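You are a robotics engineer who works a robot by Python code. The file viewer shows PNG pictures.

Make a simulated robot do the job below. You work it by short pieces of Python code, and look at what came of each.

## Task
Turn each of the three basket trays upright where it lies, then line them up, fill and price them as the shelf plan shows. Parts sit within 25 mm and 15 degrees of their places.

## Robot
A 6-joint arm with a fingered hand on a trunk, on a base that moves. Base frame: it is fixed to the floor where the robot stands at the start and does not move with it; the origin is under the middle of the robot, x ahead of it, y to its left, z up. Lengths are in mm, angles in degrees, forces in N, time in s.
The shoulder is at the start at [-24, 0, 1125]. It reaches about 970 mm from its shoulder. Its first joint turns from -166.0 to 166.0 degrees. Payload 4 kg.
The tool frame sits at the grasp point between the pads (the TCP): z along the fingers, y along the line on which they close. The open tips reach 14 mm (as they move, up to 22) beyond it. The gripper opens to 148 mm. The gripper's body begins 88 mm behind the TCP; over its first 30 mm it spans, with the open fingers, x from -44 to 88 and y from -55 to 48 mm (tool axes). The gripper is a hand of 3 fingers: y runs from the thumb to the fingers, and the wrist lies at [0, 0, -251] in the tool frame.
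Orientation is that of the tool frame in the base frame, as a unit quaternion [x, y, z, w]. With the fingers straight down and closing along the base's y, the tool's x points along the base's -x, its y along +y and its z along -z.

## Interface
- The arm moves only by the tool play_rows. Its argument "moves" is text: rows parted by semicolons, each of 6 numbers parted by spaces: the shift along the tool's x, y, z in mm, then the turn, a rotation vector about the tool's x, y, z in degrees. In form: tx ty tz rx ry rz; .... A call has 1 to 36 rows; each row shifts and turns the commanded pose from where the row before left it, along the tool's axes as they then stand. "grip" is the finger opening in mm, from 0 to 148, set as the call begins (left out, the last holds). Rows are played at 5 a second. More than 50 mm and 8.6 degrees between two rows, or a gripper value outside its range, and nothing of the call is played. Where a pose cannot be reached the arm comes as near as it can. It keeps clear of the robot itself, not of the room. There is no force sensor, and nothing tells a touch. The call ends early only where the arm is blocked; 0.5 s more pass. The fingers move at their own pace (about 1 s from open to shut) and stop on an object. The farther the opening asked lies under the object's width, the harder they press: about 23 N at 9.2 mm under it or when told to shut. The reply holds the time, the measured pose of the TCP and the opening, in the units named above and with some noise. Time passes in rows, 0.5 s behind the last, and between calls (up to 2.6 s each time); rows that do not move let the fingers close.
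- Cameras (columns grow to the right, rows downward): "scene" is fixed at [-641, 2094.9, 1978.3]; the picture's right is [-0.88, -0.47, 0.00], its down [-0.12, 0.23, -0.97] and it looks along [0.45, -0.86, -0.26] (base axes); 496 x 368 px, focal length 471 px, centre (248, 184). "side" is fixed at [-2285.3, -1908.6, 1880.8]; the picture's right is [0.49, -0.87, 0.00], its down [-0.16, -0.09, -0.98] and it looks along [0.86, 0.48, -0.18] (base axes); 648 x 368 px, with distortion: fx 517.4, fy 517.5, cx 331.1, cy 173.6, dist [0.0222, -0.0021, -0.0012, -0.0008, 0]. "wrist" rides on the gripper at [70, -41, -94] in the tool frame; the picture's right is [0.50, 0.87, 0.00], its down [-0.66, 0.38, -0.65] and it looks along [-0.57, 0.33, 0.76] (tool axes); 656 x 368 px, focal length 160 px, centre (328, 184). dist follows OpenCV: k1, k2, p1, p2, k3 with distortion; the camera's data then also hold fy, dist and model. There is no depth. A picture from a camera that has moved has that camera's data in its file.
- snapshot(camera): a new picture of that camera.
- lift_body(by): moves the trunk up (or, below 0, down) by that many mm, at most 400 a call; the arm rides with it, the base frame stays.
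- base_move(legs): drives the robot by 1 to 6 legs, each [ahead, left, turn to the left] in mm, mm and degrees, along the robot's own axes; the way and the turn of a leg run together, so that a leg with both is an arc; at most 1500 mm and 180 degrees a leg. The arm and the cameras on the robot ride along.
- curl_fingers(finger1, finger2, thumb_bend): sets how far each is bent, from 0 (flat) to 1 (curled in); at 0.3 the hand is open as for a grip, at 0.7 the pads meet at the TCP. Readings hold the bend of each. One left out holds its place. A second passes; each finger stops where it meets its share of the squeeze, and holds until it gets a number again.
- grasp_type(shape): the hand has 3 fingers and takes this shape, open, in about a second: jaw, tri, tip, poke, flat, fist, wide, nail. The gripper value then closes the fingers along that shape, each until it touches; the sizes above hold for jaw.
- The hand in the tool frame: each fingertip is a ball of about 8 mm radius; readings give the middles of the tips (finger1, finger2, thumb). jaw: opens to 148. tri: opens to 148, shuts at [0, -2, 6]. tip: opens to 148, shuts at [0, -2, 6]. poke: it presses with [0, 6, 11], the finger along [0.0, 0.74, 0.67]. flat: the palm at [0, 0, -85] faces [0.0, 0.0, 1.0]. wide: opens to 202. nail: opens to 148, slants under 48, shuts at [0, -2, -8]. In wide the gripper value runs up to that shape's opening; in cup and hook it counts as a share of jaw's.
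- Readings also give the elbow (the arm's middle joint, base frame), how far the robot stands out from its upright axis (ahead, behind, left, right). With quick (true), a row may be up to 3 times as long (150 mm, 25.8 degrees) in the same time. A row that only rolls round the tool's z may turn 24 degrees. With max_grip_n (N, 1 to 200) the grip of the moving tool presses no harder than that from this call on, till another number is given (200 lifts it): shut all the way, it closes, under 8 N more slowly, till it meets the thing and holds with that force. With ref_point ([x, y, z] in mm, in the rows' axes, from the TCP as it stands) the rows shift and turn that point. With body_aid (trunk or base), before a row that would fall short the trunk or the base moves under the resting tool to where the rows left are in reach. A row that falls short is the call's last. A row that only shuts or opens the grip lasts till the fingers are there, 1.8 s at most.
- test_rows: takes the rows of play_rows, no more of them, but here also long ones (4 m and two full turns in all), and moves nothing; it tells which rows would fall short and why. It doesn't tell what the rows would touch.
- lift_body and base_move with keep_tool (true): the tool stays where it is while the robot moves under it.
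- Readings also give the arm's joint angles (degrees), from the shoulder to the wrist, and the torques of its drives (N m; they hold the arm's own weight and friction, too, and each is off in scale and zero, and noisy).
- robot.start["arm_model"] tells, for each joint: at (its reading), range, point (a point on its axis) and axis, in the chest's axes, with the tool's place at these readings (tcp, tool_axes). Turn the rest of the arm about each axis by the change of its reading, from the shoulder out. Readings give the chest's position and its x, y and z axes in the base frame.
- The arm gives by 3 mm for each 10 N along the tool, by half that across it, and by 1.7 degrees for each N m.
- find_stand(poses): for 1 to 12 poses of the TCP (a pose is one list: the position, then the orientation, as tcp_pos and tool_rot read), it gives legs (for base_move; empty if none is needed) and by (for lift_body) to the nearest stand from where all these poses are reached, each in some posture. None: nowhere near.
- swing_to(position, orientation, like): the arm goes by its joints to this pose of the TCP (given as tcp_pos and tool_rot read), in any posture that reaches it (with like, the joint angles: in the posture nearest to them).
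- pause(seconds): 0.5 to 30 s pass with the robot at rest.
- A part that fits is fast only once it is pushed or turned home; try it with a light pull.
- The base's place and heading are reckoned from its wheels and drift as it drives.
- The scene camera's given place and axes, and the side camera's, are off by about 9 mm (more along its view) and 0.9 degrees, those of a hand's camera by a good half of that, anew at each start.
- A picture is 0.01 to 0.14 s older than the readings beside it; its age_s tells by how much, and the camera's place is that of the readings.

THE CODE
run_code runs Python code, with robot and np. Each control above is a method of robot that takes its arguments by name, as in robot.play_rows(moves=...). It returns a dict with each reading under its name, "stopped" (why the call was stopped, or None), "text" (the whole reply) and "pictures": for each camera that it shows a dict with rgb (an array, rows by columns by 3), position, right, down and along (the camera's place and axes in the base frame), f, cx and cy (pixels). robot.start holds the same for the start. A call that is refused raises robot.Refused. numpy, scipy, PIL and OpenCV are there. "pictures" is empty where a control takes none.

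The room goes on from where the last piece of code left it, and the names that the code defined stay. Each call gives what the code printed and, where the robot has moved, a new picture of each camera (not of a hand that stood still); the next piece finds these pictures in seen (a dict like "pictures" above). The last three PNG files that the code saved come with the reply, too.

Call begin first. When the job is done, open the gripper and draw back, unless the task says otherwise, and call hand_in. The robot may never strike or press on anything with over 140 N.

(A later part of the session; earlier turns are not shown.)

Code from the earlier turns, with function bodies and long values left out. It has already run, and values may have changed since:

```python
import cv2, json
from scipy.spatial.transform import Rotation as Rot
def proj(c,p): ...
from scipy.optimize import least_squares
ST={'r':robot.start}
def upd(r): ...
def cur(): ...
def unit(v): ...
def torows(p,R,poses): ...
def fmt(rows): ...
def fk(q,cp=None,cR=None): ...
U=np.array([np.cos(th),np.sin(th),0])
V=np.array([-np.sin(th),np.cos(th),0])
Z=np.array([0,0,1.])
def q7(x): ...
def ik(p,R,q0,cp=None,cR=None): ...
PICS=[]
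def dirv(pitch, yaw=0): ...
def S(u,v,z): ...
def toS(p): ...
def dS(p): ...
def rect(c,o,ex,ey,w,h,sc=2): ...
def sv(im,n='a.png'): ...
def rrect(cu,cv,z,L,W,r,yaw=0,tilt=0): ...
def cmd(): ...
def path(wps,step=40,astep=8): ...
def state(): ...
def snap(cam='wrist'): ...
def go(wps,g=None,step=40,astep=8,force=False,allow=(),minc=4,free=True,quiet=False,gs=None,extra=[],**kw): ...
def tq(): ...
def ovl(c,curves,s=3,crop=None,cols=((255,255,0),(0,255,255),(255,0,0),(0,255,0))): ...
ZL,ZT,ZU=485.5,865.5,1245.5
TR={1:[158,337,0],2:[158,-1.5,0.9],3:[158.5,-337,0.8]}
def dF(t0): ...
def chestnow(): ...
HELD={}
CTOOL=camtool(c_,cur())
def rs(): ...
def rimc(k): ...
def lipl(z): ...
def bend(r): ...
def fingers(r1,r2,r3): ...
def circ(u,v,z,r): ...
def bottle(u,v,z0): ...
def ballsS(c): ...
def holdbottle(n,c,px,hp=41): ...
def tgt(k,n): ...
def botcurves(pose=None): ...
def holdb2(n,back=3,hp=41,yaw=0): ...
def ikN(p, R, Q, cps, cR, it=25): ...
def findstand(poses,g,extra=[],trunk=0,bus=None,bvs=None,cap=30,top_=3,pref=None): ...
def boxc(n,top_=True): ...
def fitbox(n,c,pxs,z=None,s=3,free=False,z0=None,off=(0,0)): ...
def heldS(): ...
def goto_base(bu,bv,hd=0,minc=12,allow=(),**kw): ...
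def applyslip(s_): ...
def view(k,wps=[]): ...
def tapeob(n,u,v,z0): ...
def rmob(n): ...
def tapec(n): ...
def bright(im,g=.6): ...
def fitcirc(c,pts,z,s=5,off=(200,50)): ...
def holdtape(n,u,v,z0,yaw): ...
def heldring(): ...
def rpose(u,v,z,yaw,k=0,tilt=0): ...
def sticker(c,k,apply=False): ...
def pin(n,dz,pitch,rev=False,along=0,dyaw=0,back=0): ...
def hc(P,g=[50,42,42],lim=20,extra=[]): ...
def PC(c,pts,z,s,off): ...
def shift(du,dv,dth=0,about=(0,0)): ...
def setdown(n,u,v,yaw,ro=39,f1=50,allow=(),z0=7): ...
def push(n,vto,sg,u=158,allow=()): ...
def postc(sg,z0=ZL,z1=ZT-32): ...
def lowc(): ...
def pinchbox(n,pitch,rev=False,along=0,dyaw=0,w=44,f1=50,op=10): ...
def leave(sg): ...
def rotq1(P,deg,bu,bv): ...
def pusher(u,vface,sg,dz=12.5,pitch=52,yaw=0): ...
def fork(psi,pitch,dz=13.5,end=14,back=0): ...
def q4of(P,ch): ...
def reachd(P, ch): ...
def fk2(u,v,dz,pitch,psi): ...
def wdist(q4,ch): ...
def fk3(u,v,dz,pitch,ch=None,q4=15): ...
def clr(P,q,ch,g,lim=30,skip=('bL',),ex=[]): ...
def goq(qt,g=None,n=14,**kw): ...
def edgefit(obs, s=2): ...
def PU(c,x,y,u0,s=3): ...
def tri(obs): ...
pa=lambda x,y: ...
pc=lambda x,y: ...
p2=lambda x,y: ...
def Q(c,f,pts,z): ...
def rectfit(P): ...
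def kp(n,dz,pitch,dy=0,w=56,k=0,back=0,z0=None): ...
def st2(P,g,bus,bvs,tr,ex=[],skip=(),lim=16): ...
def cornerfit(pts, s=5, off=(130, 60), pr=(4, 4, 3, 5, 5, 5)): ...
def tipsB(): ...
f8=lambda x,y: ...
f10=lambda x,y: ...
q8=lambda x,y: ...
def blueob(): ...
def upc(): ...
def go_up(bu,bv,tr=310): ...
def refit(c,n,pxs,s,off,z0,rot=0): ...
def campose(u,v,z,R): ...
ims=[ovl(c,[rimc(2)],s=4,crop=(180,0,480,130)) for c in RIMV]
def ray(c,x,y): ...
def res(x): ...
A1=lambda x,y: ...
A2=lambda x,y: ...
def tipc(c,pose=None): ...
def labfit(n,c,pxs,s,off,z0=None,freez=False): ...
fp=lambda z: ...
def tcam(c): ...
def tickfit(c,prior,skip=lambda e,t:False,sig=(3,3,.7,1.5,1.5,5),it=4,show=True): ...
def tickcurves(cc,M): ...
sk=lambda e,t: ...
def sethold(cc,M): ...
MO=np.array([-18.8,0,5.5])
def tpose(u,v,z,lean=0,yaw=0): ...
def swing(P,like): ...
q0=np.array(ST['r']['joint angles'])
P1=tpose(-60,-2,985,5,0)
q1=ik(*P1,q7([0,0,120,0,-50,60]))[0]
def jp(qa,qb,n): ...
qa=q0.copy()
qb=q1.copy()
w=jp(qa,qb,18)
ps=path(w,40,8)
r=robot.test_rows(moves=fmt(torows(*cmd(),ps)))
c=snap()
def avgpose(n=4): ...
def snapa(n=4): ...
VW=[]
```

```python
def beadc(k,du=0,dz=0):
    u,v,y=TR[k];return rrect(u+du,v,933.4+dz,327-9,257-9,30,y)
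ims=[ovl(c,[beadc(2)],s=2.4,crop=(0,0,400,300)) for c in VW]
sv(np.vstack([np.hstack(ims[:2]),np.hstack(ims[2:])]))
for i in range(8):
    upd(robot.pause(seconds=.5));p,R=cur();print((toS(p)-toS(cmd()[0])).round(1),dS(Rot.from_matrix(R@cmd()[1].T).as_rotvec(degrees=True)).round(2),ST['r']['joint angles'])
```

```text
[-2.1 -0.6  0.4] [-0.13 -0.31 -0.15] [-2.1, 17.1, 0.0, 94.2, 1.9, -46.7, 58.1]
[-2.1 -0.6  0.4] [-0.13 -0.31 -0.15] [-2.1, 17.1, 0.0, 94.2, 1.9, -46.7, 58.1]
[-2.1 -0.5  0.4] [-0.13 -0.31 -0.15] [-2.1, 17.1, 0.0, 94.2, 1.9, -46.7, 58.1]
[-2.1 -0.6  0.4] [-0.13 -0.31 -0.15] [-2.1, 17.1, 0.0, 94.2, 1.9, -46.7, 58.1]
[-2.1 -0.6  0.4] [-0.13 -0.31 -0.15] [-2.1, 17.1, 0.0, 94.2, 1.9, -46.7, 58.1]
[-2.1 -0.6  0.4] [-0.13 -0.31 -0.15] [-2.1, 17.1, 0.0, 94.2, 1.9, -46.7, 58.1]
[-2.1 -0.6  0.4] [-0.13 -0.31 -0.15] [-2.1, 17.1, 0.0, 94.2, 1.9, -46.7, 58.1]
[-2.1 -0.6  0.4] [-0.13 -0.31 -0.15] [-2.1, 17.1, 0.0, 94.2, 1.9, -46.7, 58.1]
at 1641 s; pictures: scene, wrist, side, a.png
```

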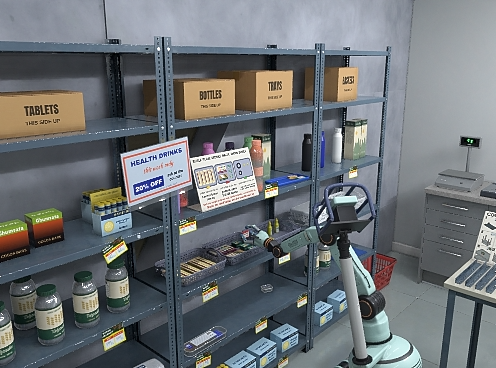

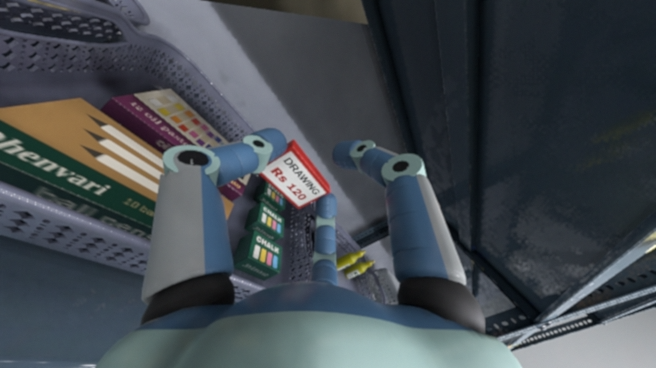

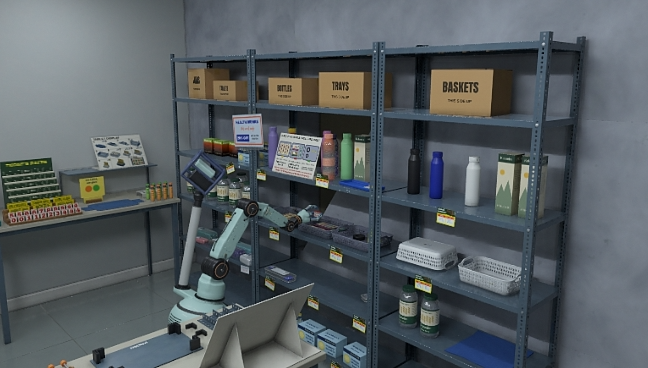

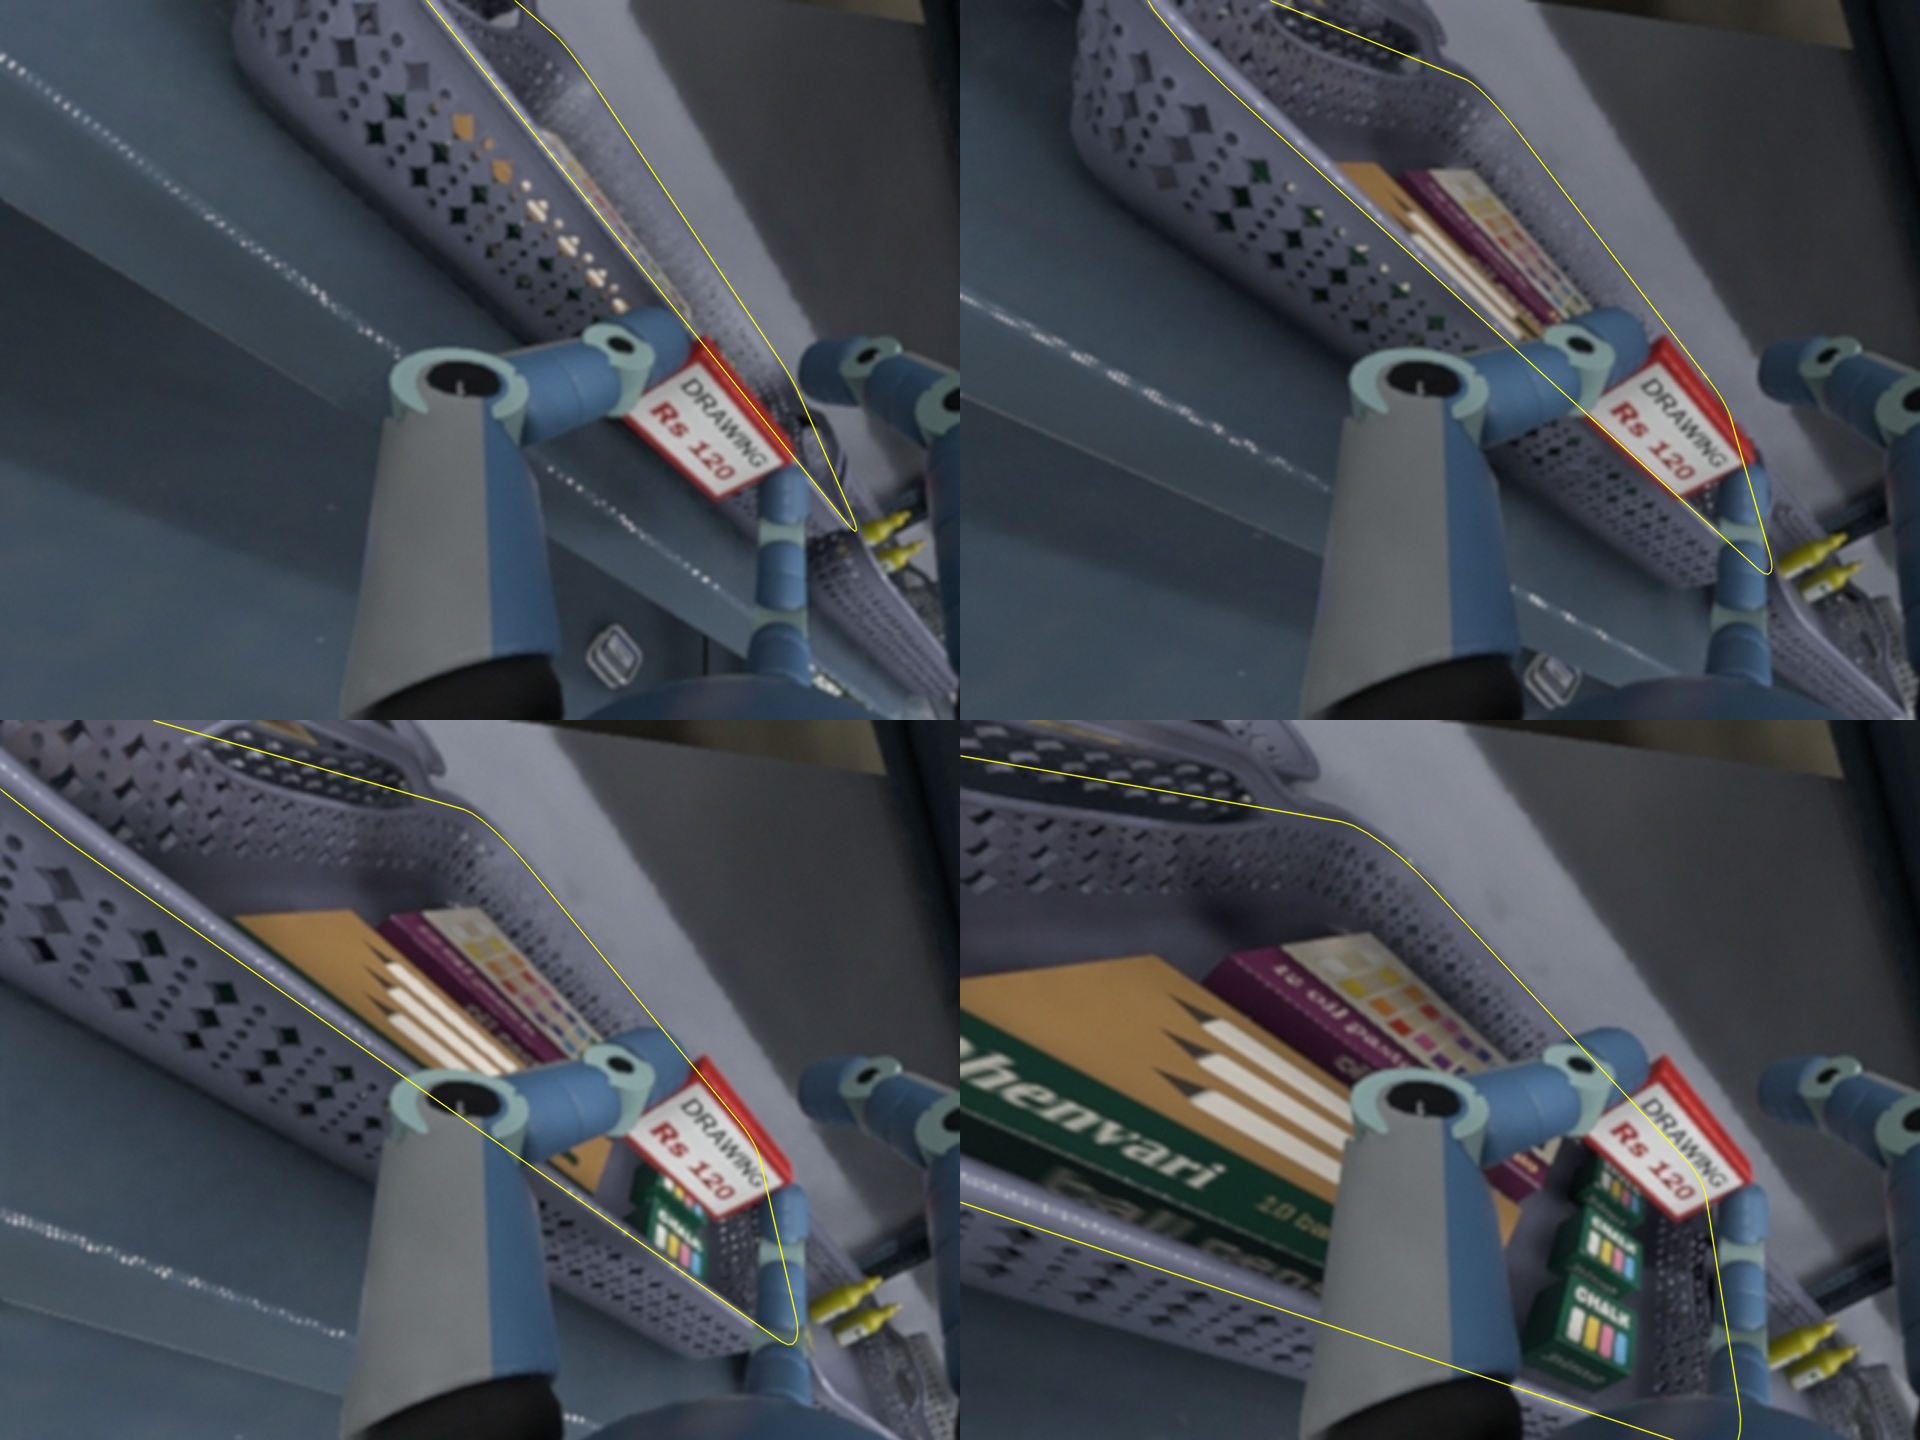

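```python
def setcam(c,pose):
    p,R=pose;c['position']=p+R@CTOOL['position'];c['pose']=pose
    for k in('right','down','along'): c[k]=R@CTOOL[k]
    c['f']=CTOOL['f'];return c
def snapc(): upd(robot.pause(seconds=.5));return setcam(dict(snap()),cmd())
for c,(u,z) in zip(VW,((0,905),(10,945),(40,965),(90,985))): setcam(c,tpose(u,-2,z,5,0))
def strip(c,L,v0,half=140,h=14,sc=6):
    u0,z0,yaw=L;e=dirv(0,yaw+90);o=S(u0,v0,z0);w=o-c['position'];w=unit(w-e*(w@e));n=np.cross(w,e);n*=np.sign(n@(Z+U))
    im=rect(c,o+e*half+n*h,-e,-n,2*half,2*h,sc).copy();im=np.clip(im*1.5,0,255).astype(np.uint8)
    for x in range(0,2*half,20):
        for y in range(-12,13,2): cv2.line(im,(x*sc,(h-y)*sc),(x*sc+(12 if y==0 else 6 if y%10==0 else 2),(h-y)*sc),(255,255,0),1)
    return im,(o,e,n,half,h,sc)
L0=(41,933.4,0)
SS=[strip(c,L0,-2) for c in VW];sv(np.vstack([np.pad(s[0],((0,4),(0,0),(0,0))) for s in SS]))
```

```text
at 1641 s; pictures: a.png
```

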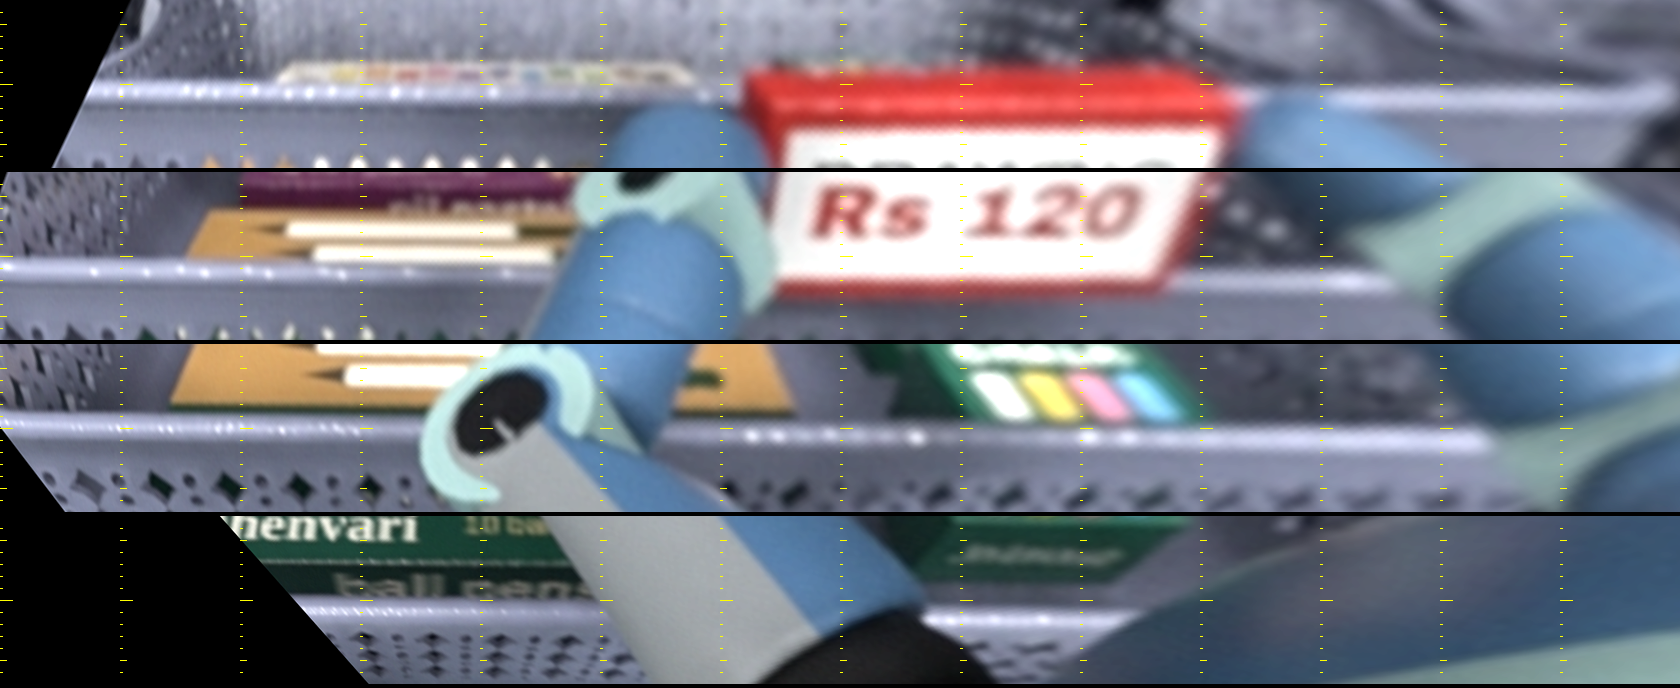

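```python
RD=[[0.59,-0.33,-0.32],[1.84,1.79,0.23],[-0.97,0.7,-2.1],[-2.1,-0.58,0.35]]
for c,raw,rd in zip(VW,PICS[-4:],RD):
    Rm=np.array([raw[k] for k in('right','down','along')]).T@np.array([c[k] for k in('right','down','along')])
    print(dS(raw['position']-c['position']).round(1),dS(Rot.from_matrix(Rm).as_rotvec(degrees=True)).round(2),rd)
print(toS(fk(np.array(ST['r']['joint angles']),*chestnow())[0])-toS(cmd()[0]))
E_=[(0,200,81),(0,600,84),(0,1450,86),(1,100,87),(1,450,90),(1,1300,97),(2,100,68),(2,350,71),(2,750,77),(2,1100,81),(2,1400,84),(3,400,81),(3,1000,92)]
def edgepx(c,S_,x,y):
    o,e,n,half,h,sc=S_;return proj(c,o+e*(half-x/sc)+n*(h-y/sc))[0]
PX=[(i,edgepx(VW[i],SS[i][1],x,y)) for i,x,y in E_]
def beadfit(obs,v0,x0=(40,933,0)):
    def f(x):
        e=dirv(0,x[2]+90);o=S(x[0],v0,x[1]);r=[]
        for c,px in obs:
            p,d=ray(c,px);n=unit(np.cross(d,e));n*=np.sign(n@(Z+U));r.append((p-o)@n-2.3)
        return np.array(r)
    s_=least_squares(f,x0);print('bead',s_.x.round(2),'res',s_.fun.round(1));return s_.x
beadfit([(VW[i],px) for i,px in PX],-2)
beadfit([(PICS[-4+i],px) for i,px in PX],-2)
V2=[dict(c,position=c['position']+rd[0]*U+rd[1]*V+rd[2]*Z) for c,rd in zip(VW,RD)]
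beadfit([(V2[i],px) for i,px in PX],-2)
```

```text
[ 0.4 -1.1 -0.9] [-0.25 -0.31 -0.05] [0.59, -0.33, -0.32]
[ 2.5  2.4 -1.1] [-0.27 -0.4  -0.06] [1.84, 1.79, 0.23]
[ 0.8  1.6 -2.1] [-0.22 -0.27 -0.06] [-0.97, 0.7, -2.1]
[-0.1 -1.4 -0.2] [-0.4  -0.35 -0.03] [-2.1, -0.58, 0.35]
[-1.75 -0.08  0.26]
bead [ 39.93 931.23  -1.  ] res [ 0.1 -0.1  0.1 -1.4 -1.4 -1.4  1.4  1.4  1.1  1.   1.1 -0.9 -1.2]
bead [ 40.11 931.61  -0.79] res [-0.3 -0.3  0.3 -0.5 -0.5 -0.2  0.7  0.6  0.4  0.3  0.4 -0.3 -0.7]
bead [ 36.68 932.17  -1.16] res [-0.3 -0.5 -0.2  0.2  0.2  0.4  0.2  0.2  0.1  0.1  0.2 -0.3 -0.4]
at 1641 s; pictures: none, as the robot has not moved
```

```python
def snapm():
    upd(robot.pause(seconds=.5));p,R=cur();raw=snap()
    A=np.array([CTOOL[k] for k in('right','down','along')]);R2=np.array([raw[k] for k in('right','down','along')]).T@A
    Rm=Rot.from_matrix([R,R2]).mean().as_matrix();p2=raw['position']-R2@CTOOL['position'];p3=fk(np.array(ST['r']['joint angles']),*chestnow())[0]
    return setcam(dict(raw),((p+p2+p3)/3,Rm))
V3=[dict(raw,position=(raw['position']+c['position']+np.cross(np.radians([-.2,-.33,0])@np.array([U,V,Z]),c['position']-c['pose'][0]))/2) for raw,c in zip(PICS[-4:],V2)]
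bx=beadfit([(V3[i],px) for i,px in PX],-2)
c=V3[3];sv(ovl(c,[boxc('kM'),boxc('kF'),boxc('pens'),beadc(2)],s=4,crop=(0,0,400,300)))
c=V3[2];sv(ovl(c,[boxc('kM'),boxc('kF'),boxc('pens'),beadc(2)],s=4,crop=(0,0,400,300)),'b.png')
```

```text
bead [ 38.55 931.99  -0.83] res [-0.4 -0.4  0.2 -0.1 -0.   0.3  0.4  0.4  0.1  0.1  0.2 -0.2 -0.5]
at 1641 s; pictures: a.png, b.png
```

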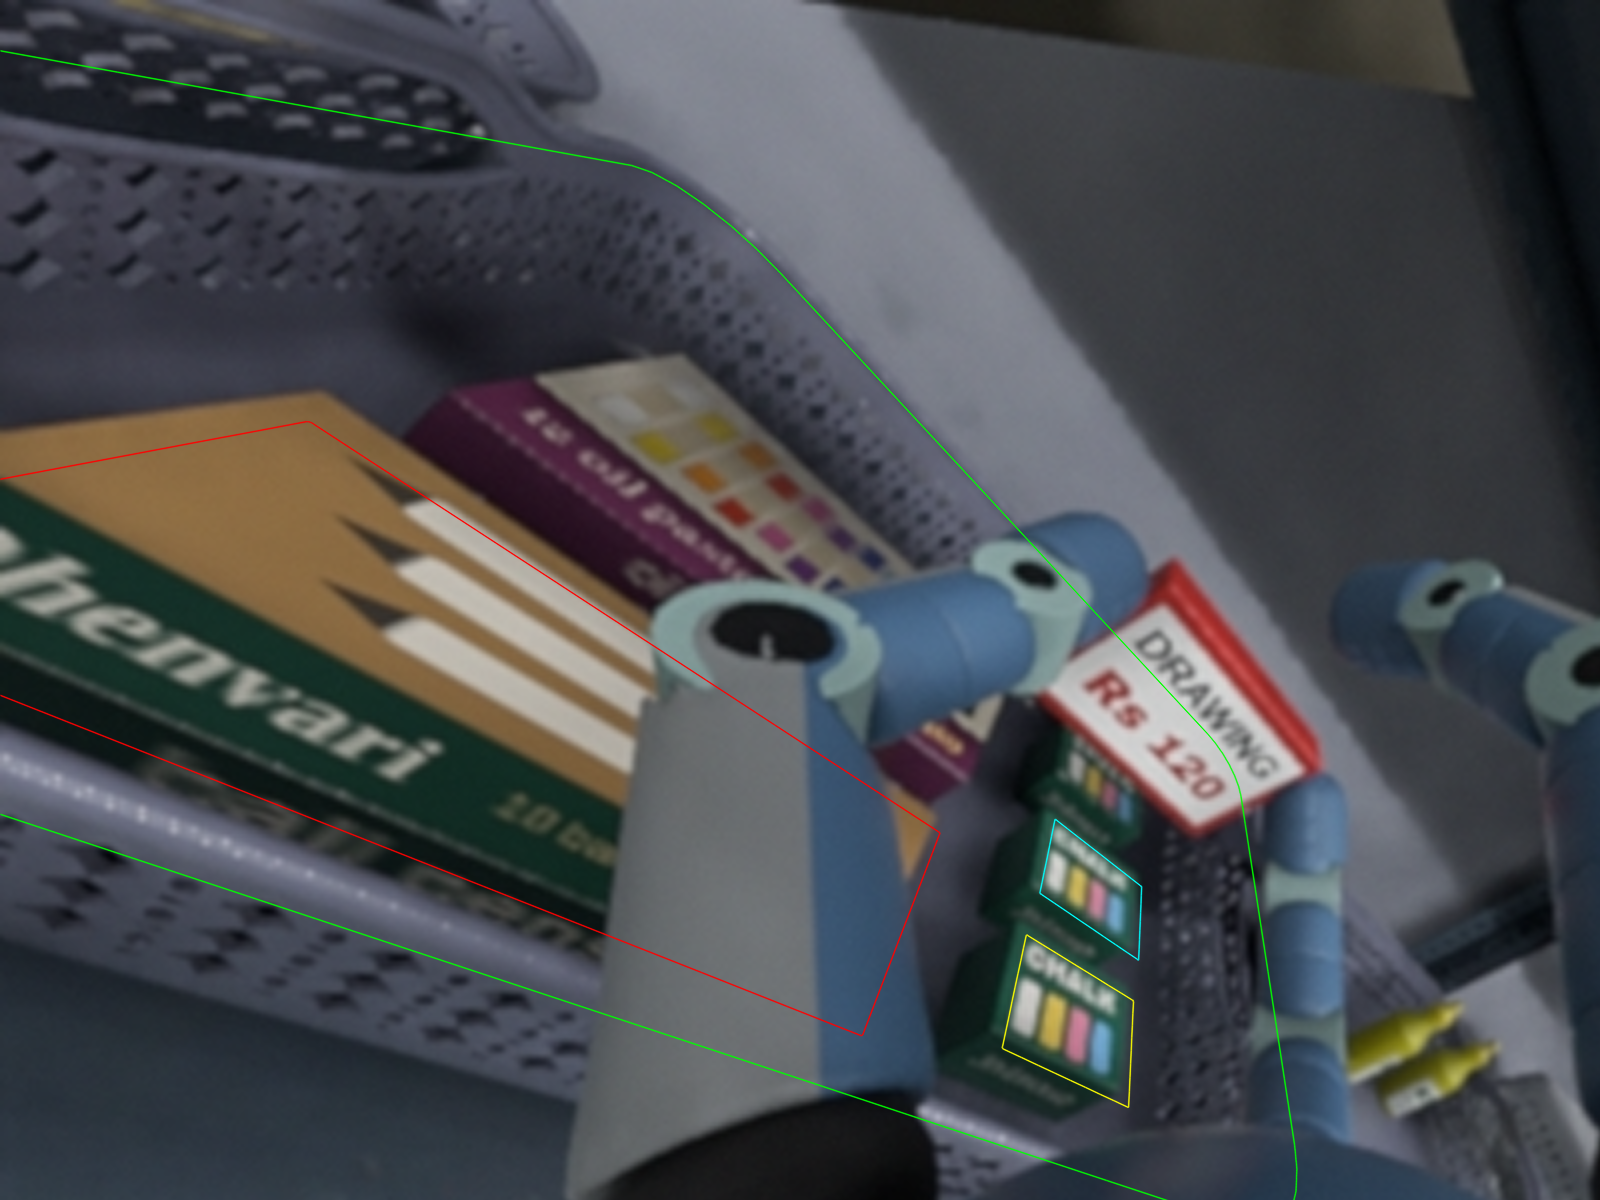

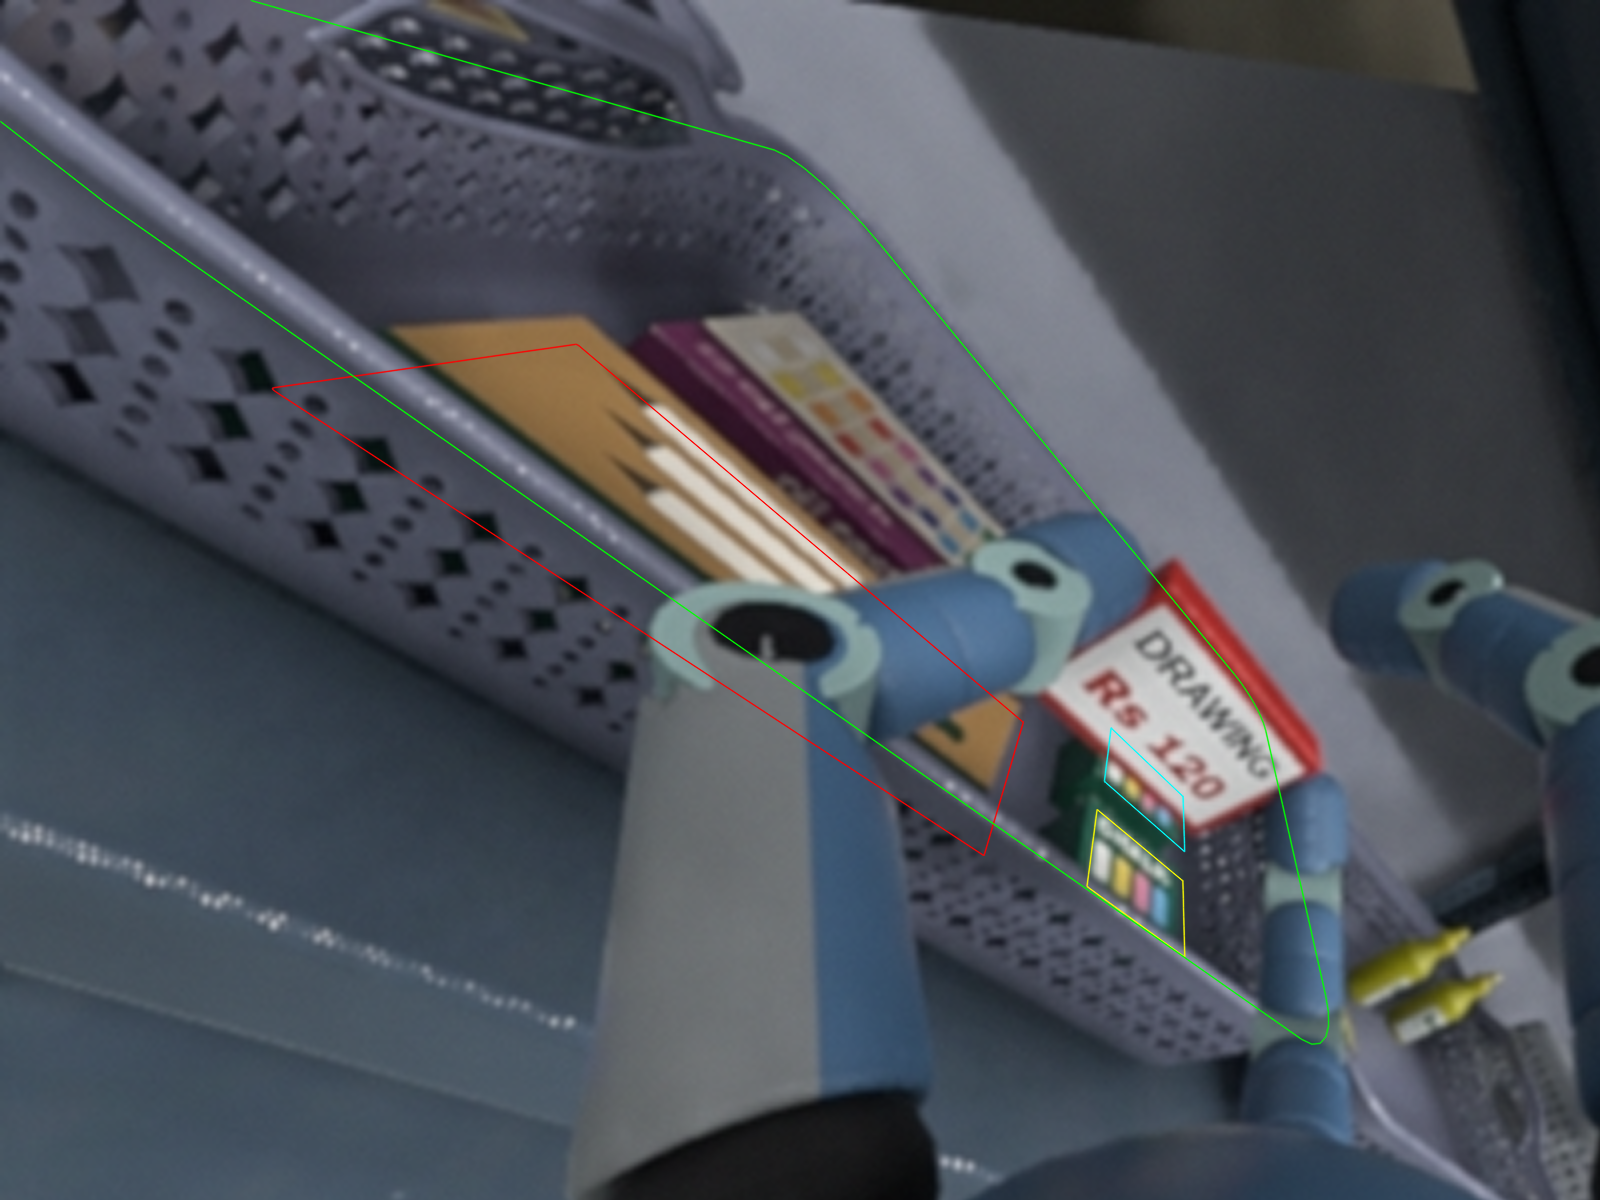

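```python
def mouthS(pose):
    p,R=pose;m=toS(p+R@(HELD['c']+HELD['M']@MO));B=R@HELD['M'];xt=dS(B[:,0]);yt=dS(B[:,1])
    return m.round(1),'lean',round(np.degrees(np.arctan2(-xt[0],xt[2])),1),'yaw',round(np.degrees(np.arctan2(-yt[0],yt[1])),1),'roll',round(np.degrees(np.arcsin(yt[2])),1)
TK=dict(u=38.5,v=3.5,z=932.0,yaw=-0.8)
go([tpose(38.5,3.5,960,5,-.8),tpose(38.5,3.5,939.5,5,-.8)],extra=HELD['ex'],step=12,quiet=True,free=False)
c=snapm();print(mouthS(c['pose']))
cc,M=tickfit(c,(HELD['c'],HELD['M']),sk)
im,S_=strip(c,(38.5,932,-.8),3.5,h=20);sv(im)
p,R=c['pose'];sv(ovl(c,[p+x@R.T for x in tickcurves(HELD['c'],HELD['M'])],s=7,crop=(150,80,400,260)),'b.png')
```

```text
(array([ 39.4,   2.6, 939.1]), 'lean', np.float64(5.3), 'yaw', np.float64(-1.1), 'roll', np.float64(-0.2))
fit [-0.08  0.15  0.47  0.24  1.71 -0.11] rms px 0.09
at 1643 s; pictures: scene, wrist, side, a.png, b.png
```

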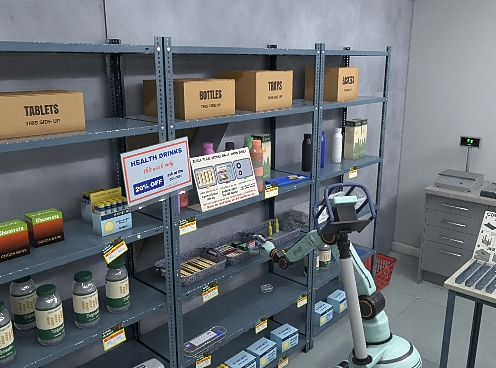

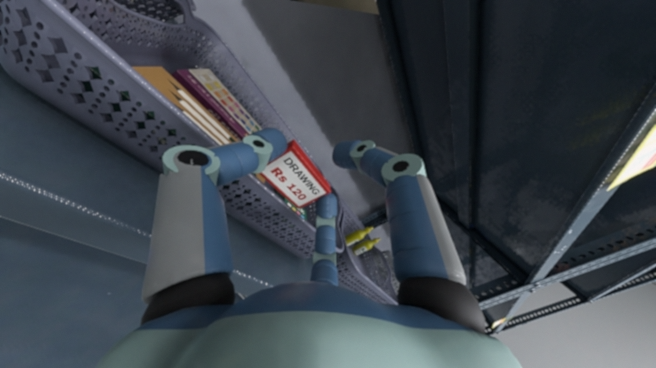

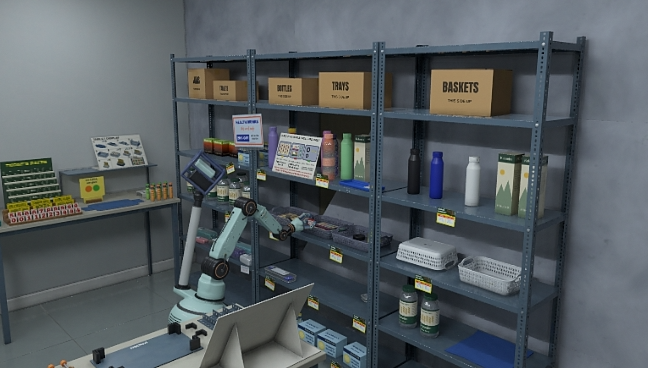

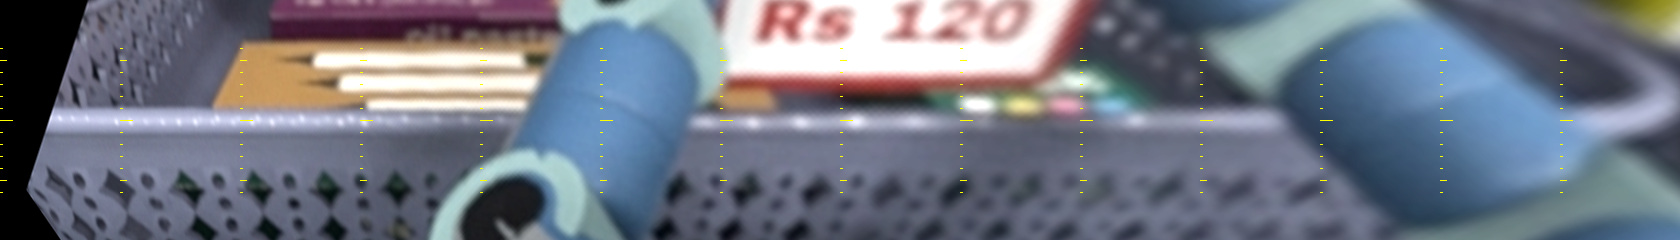

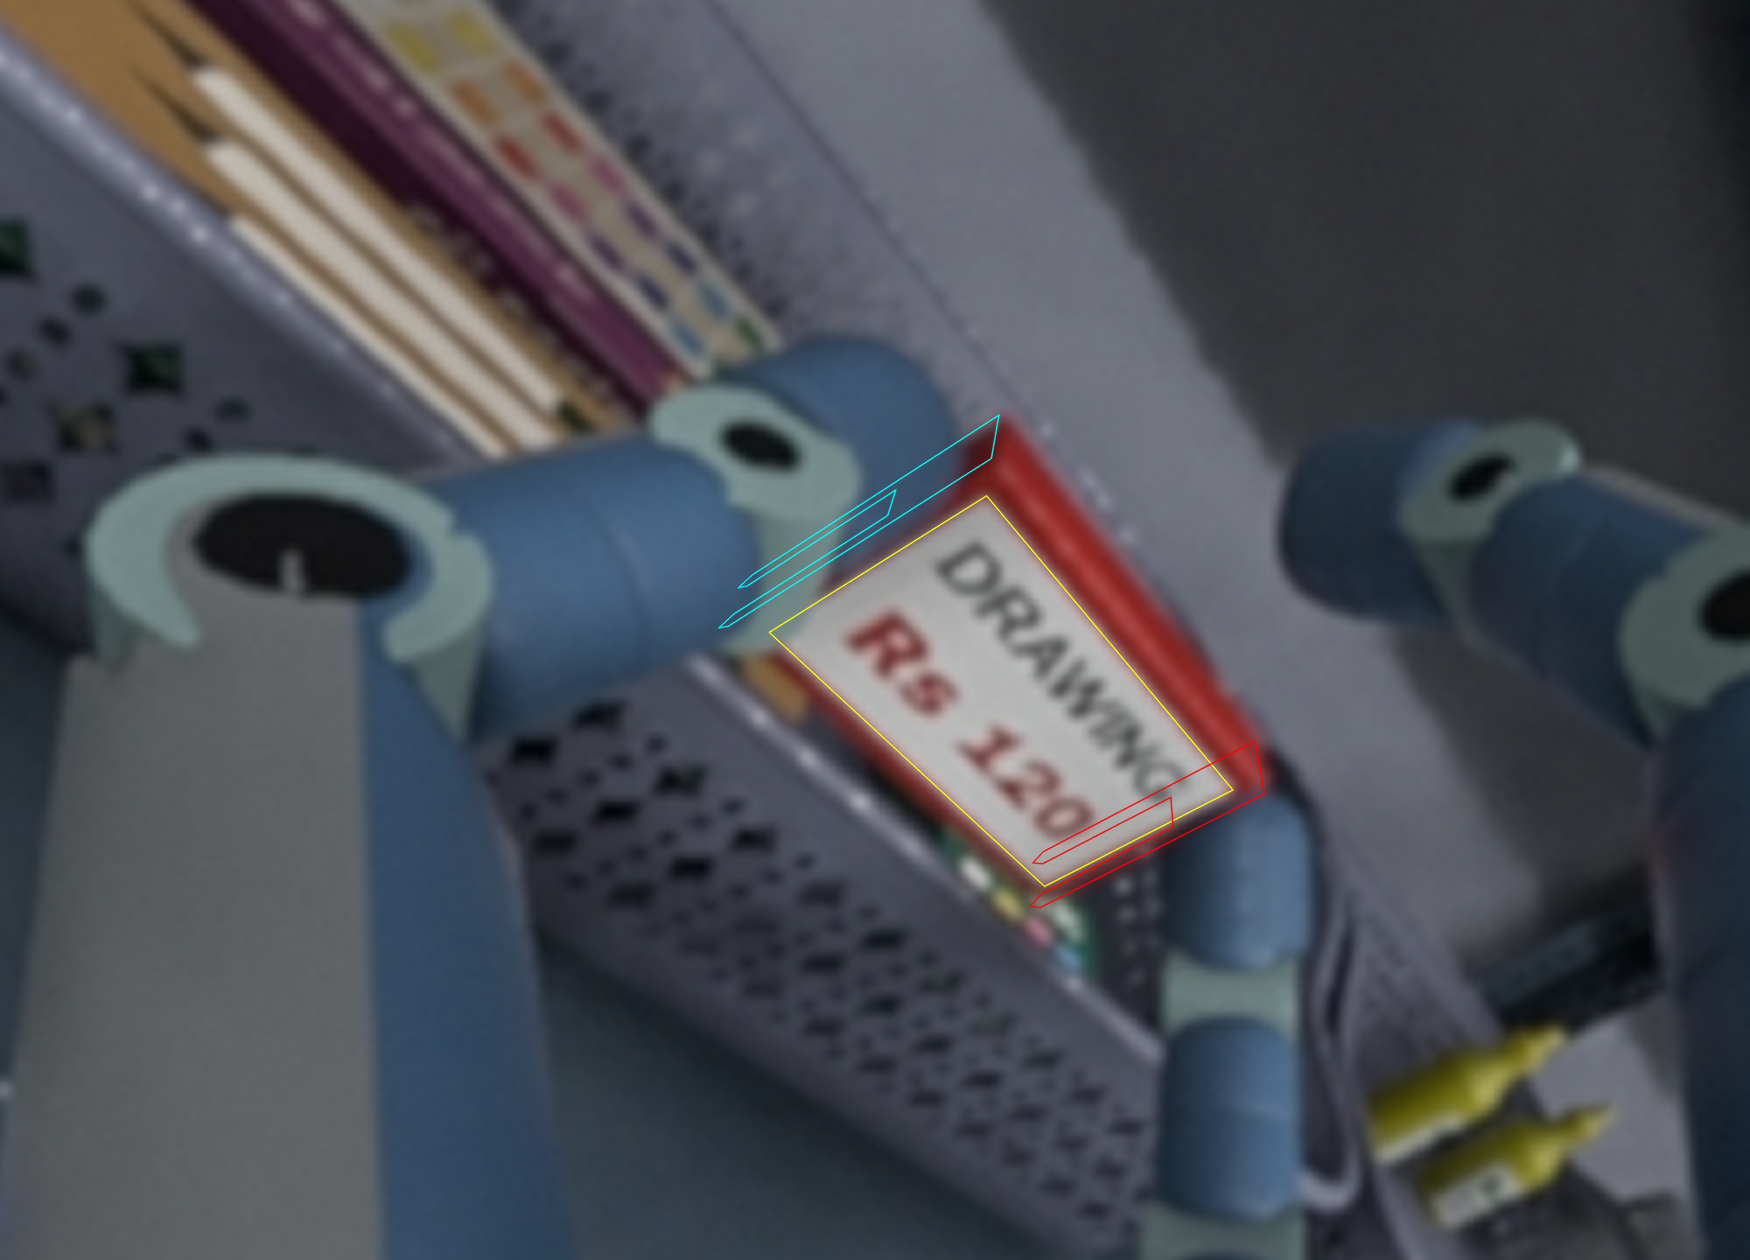

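```python
ALT=tuple('t%d%s'%(k,s) for k in(1,2,3) for s in('F0','F1','F2'))
def down(u,v,z0,z1,lean,yaw,dz=1.5,thr=3,t0=None,slope=0):
    t0=tq() if t0 is None else t0;log=[]
    for z in np.arange(z0,z1-.01,-dz):
        go([tpose(u+slope*(z0-z),v,z,lean,yaw)],extra=HELD['ex'],quiet=True,free=False,allow=ALT);f=dF(t0)
        log.append('%.1f:%s'%(z,f.round(1).tolist()))
        if f[2]>thr or abs(f[0])>thr+2: break
    print(' '.join(log));return z,t0
go([tpose(38.5,3.5,938.5,5,-.8)],extra=HELD['ex'],quiet=True,free=False,allow=ALT)
z,t0=down(38.5,3.5,937,928,5,-.8)
c=snapm();print(mouthS(c['pose']));cc,M=tickfit(c,(HELD['c'],HELD['M']),sk)
im,S_=strip(c,(38.5,932,-.8),3.5,h=20);sv(im)
sv(ovl(c,[],s=7,crop=(150,80,400,260)),'b.png')
```

```text
937.0:[1.7, -0.1, 0.4] 935.5:[1.4, -0.4, 0.2] 934.0:[1.0, -0.3, 0.0] 932.5:[1.5, 0.1, 2.8] 931.0:[0.4, 0.8, 4.2]
(array([ 39.7,   4. , 931.5]), 'lean', np.float64(5.4), 'yaw', np.float64(-1.0), 'roll', np.float64(-0.1))
fit [ 1.53 -0.16  0.56  0.16  1.55 -0.06] rms px 0.09
at 1647 s; pictures: scene, wrist, side, a.png, b.png
```

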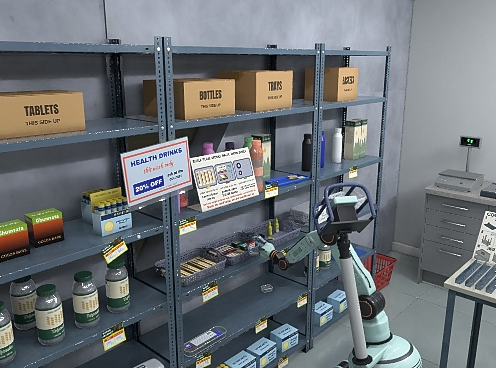

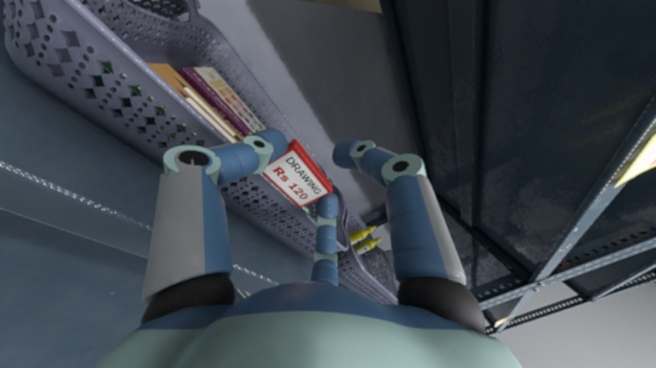

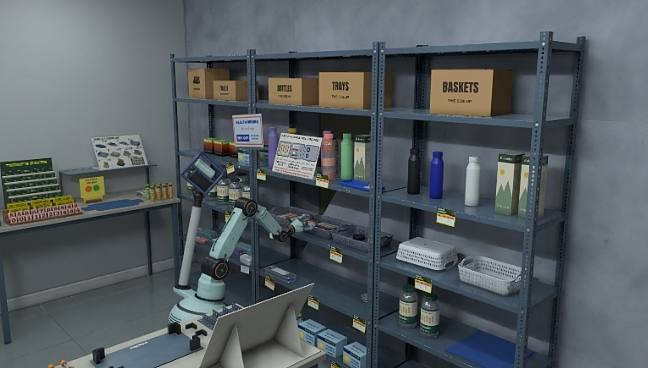

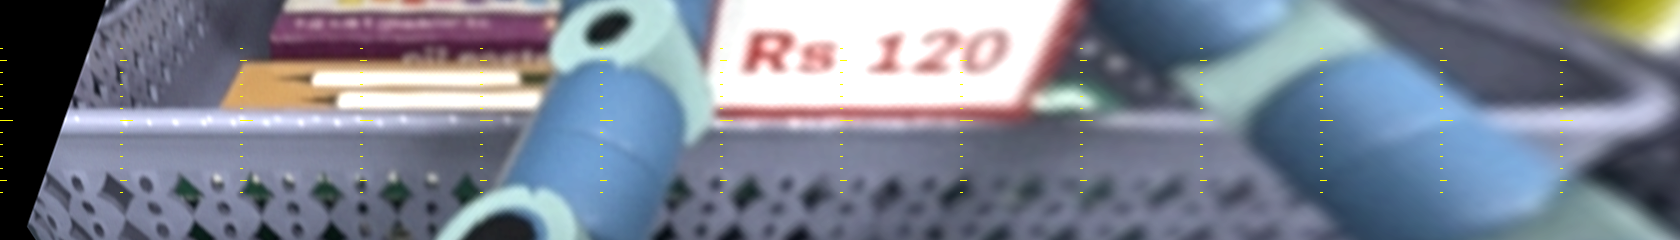

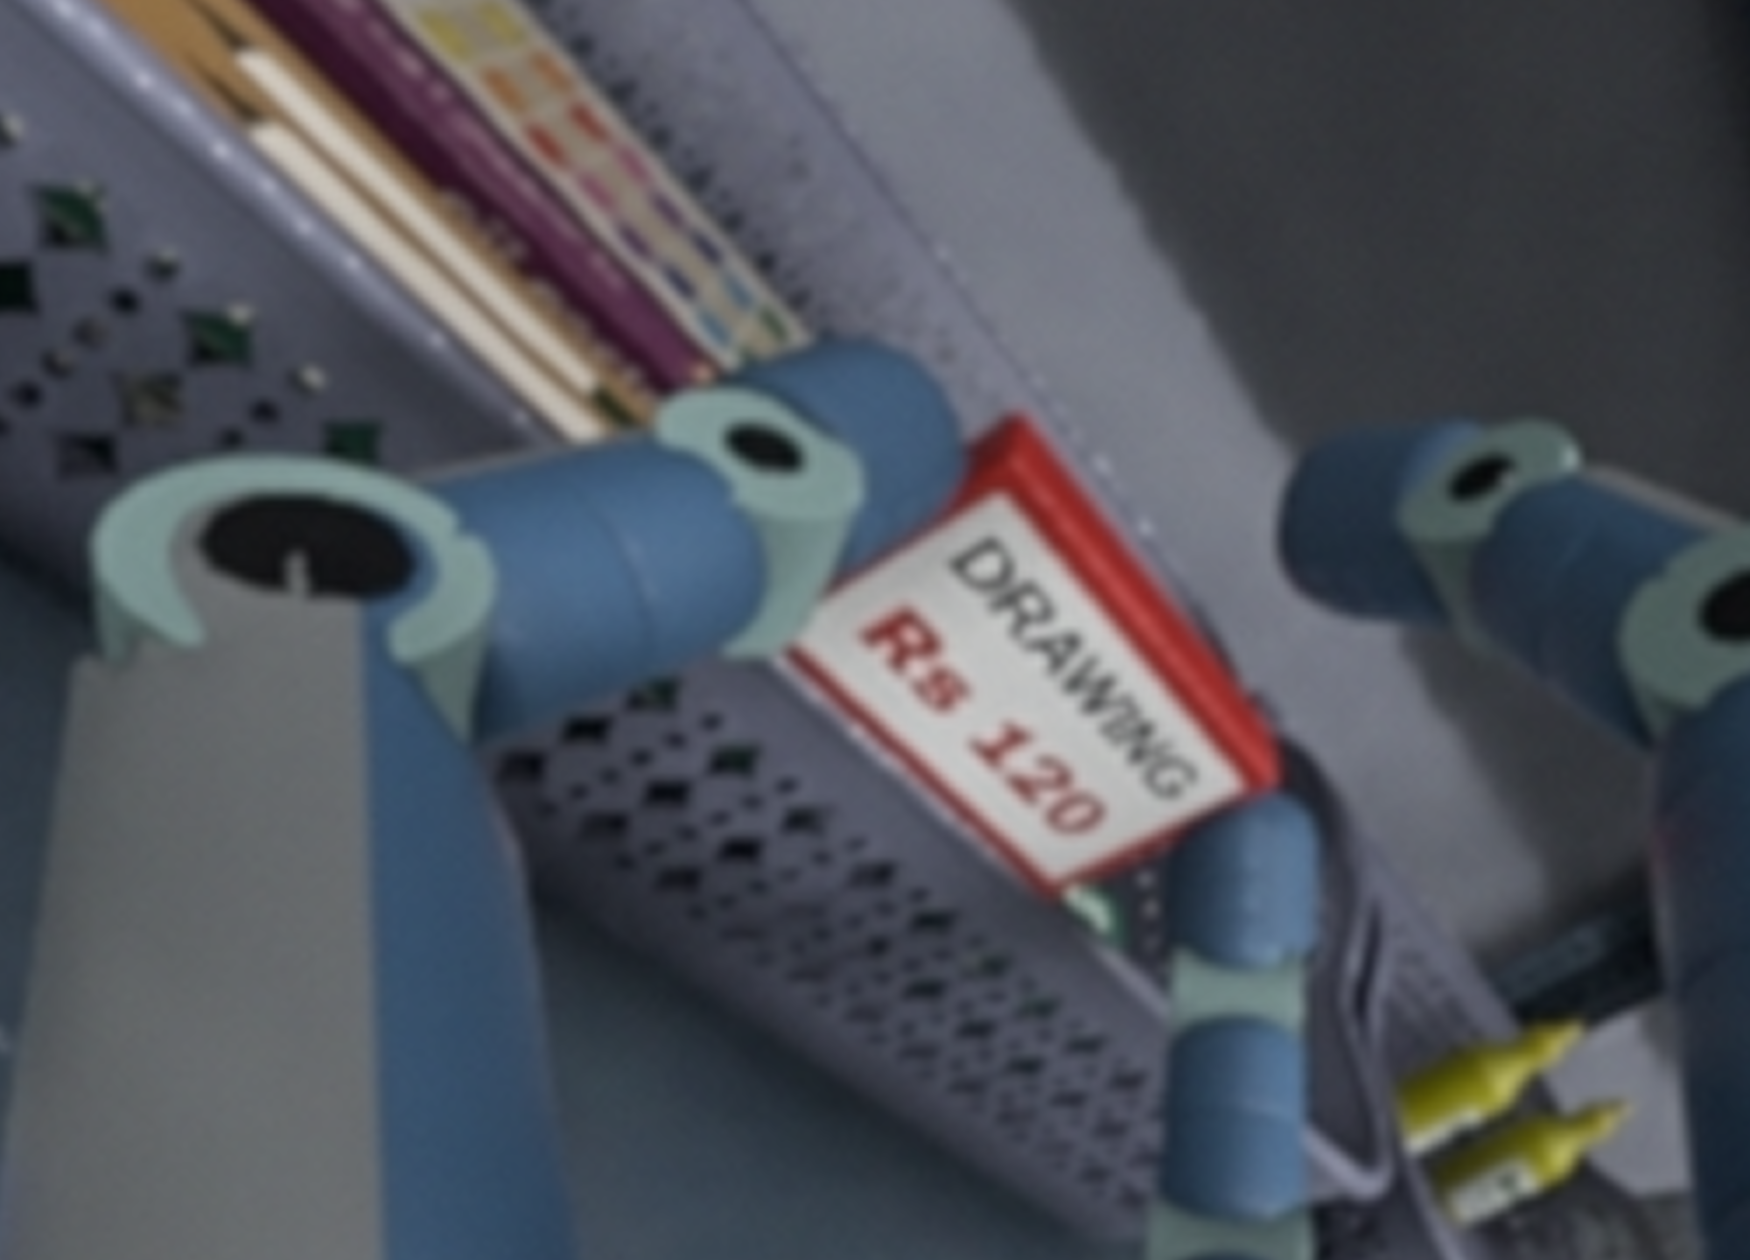

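```python
go([tpose(38.5,3.5,936.5,5,-.8)],extra=HELD['ex'],quiet=True,free=False,allow=ALT)
go([tpose(36.5,3.5,937.5,5,-.8)],extra=HELD['ex'],quiet=True,free=False,allow=ALT)
go([tpose(36.5,3.5,936.5,5,-.8)],extra=HELD['ex'],quiet=True,free=False,allow=ALT)
c0_=snapm();print(mouthS(c0_['pose']));tickfit(c0_,(HELD['c'],HELD['M']),sk)
z,t0=down(36.5,3.5,935,927,5,-.8,dz=1,thr=3)
c=snapm();print(mouthS(c['pose']));cc,M=tickfit(c,(HELD['c'],HELD['M']),sk)
im,S_=strip(c,(38.5,932,-.8),3.5,h=20);sv(np.vstack([strip(c0_,(38.5,932,-.8),3.5,h=20)[0],im]))
sv(ovl(c,[],s=7,crop=(150,80,400,260)),'b.png')
```

```text
(array([ 37. ,   2.6, 935.5]), 'lean', np.float64(5.2), 'yaw', np.float64(-1.1), 'roll', np.float64(-0.2))
fit [ 0.5  -0.24  0.55  0.33  1.51 -0.1 ] rms px 0.09
935.0:[-0.1, -0.1, -0.1] 934.0:[0.9, -0.1, 0.0] 933.0:[0.9, 0.1, -0.2] 932.0:[-0.0, 0.2, -0.2] 931.0:[0.9, -0.1, -0.1] 930.0:[-0.4, 0.1, -0.0] 929.0:[1.5, -0.0, 0.1] 928.0:[1.4, -0.1, -0.1] 927.0:[0.3, -0.0, -0.0]
(array([ 36.5,   3. , 926.8]), 'lean', np.float64(5.3), 'yaw', np.float64(-1.1), 'roll', np.float64(-0.3))
fit [ 0.46 -0.2   0.56  0.26  1.63 -0.16] rms px 0.1
at 1653 s; pictures: scene, wrist, side, a.png, b.png
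```

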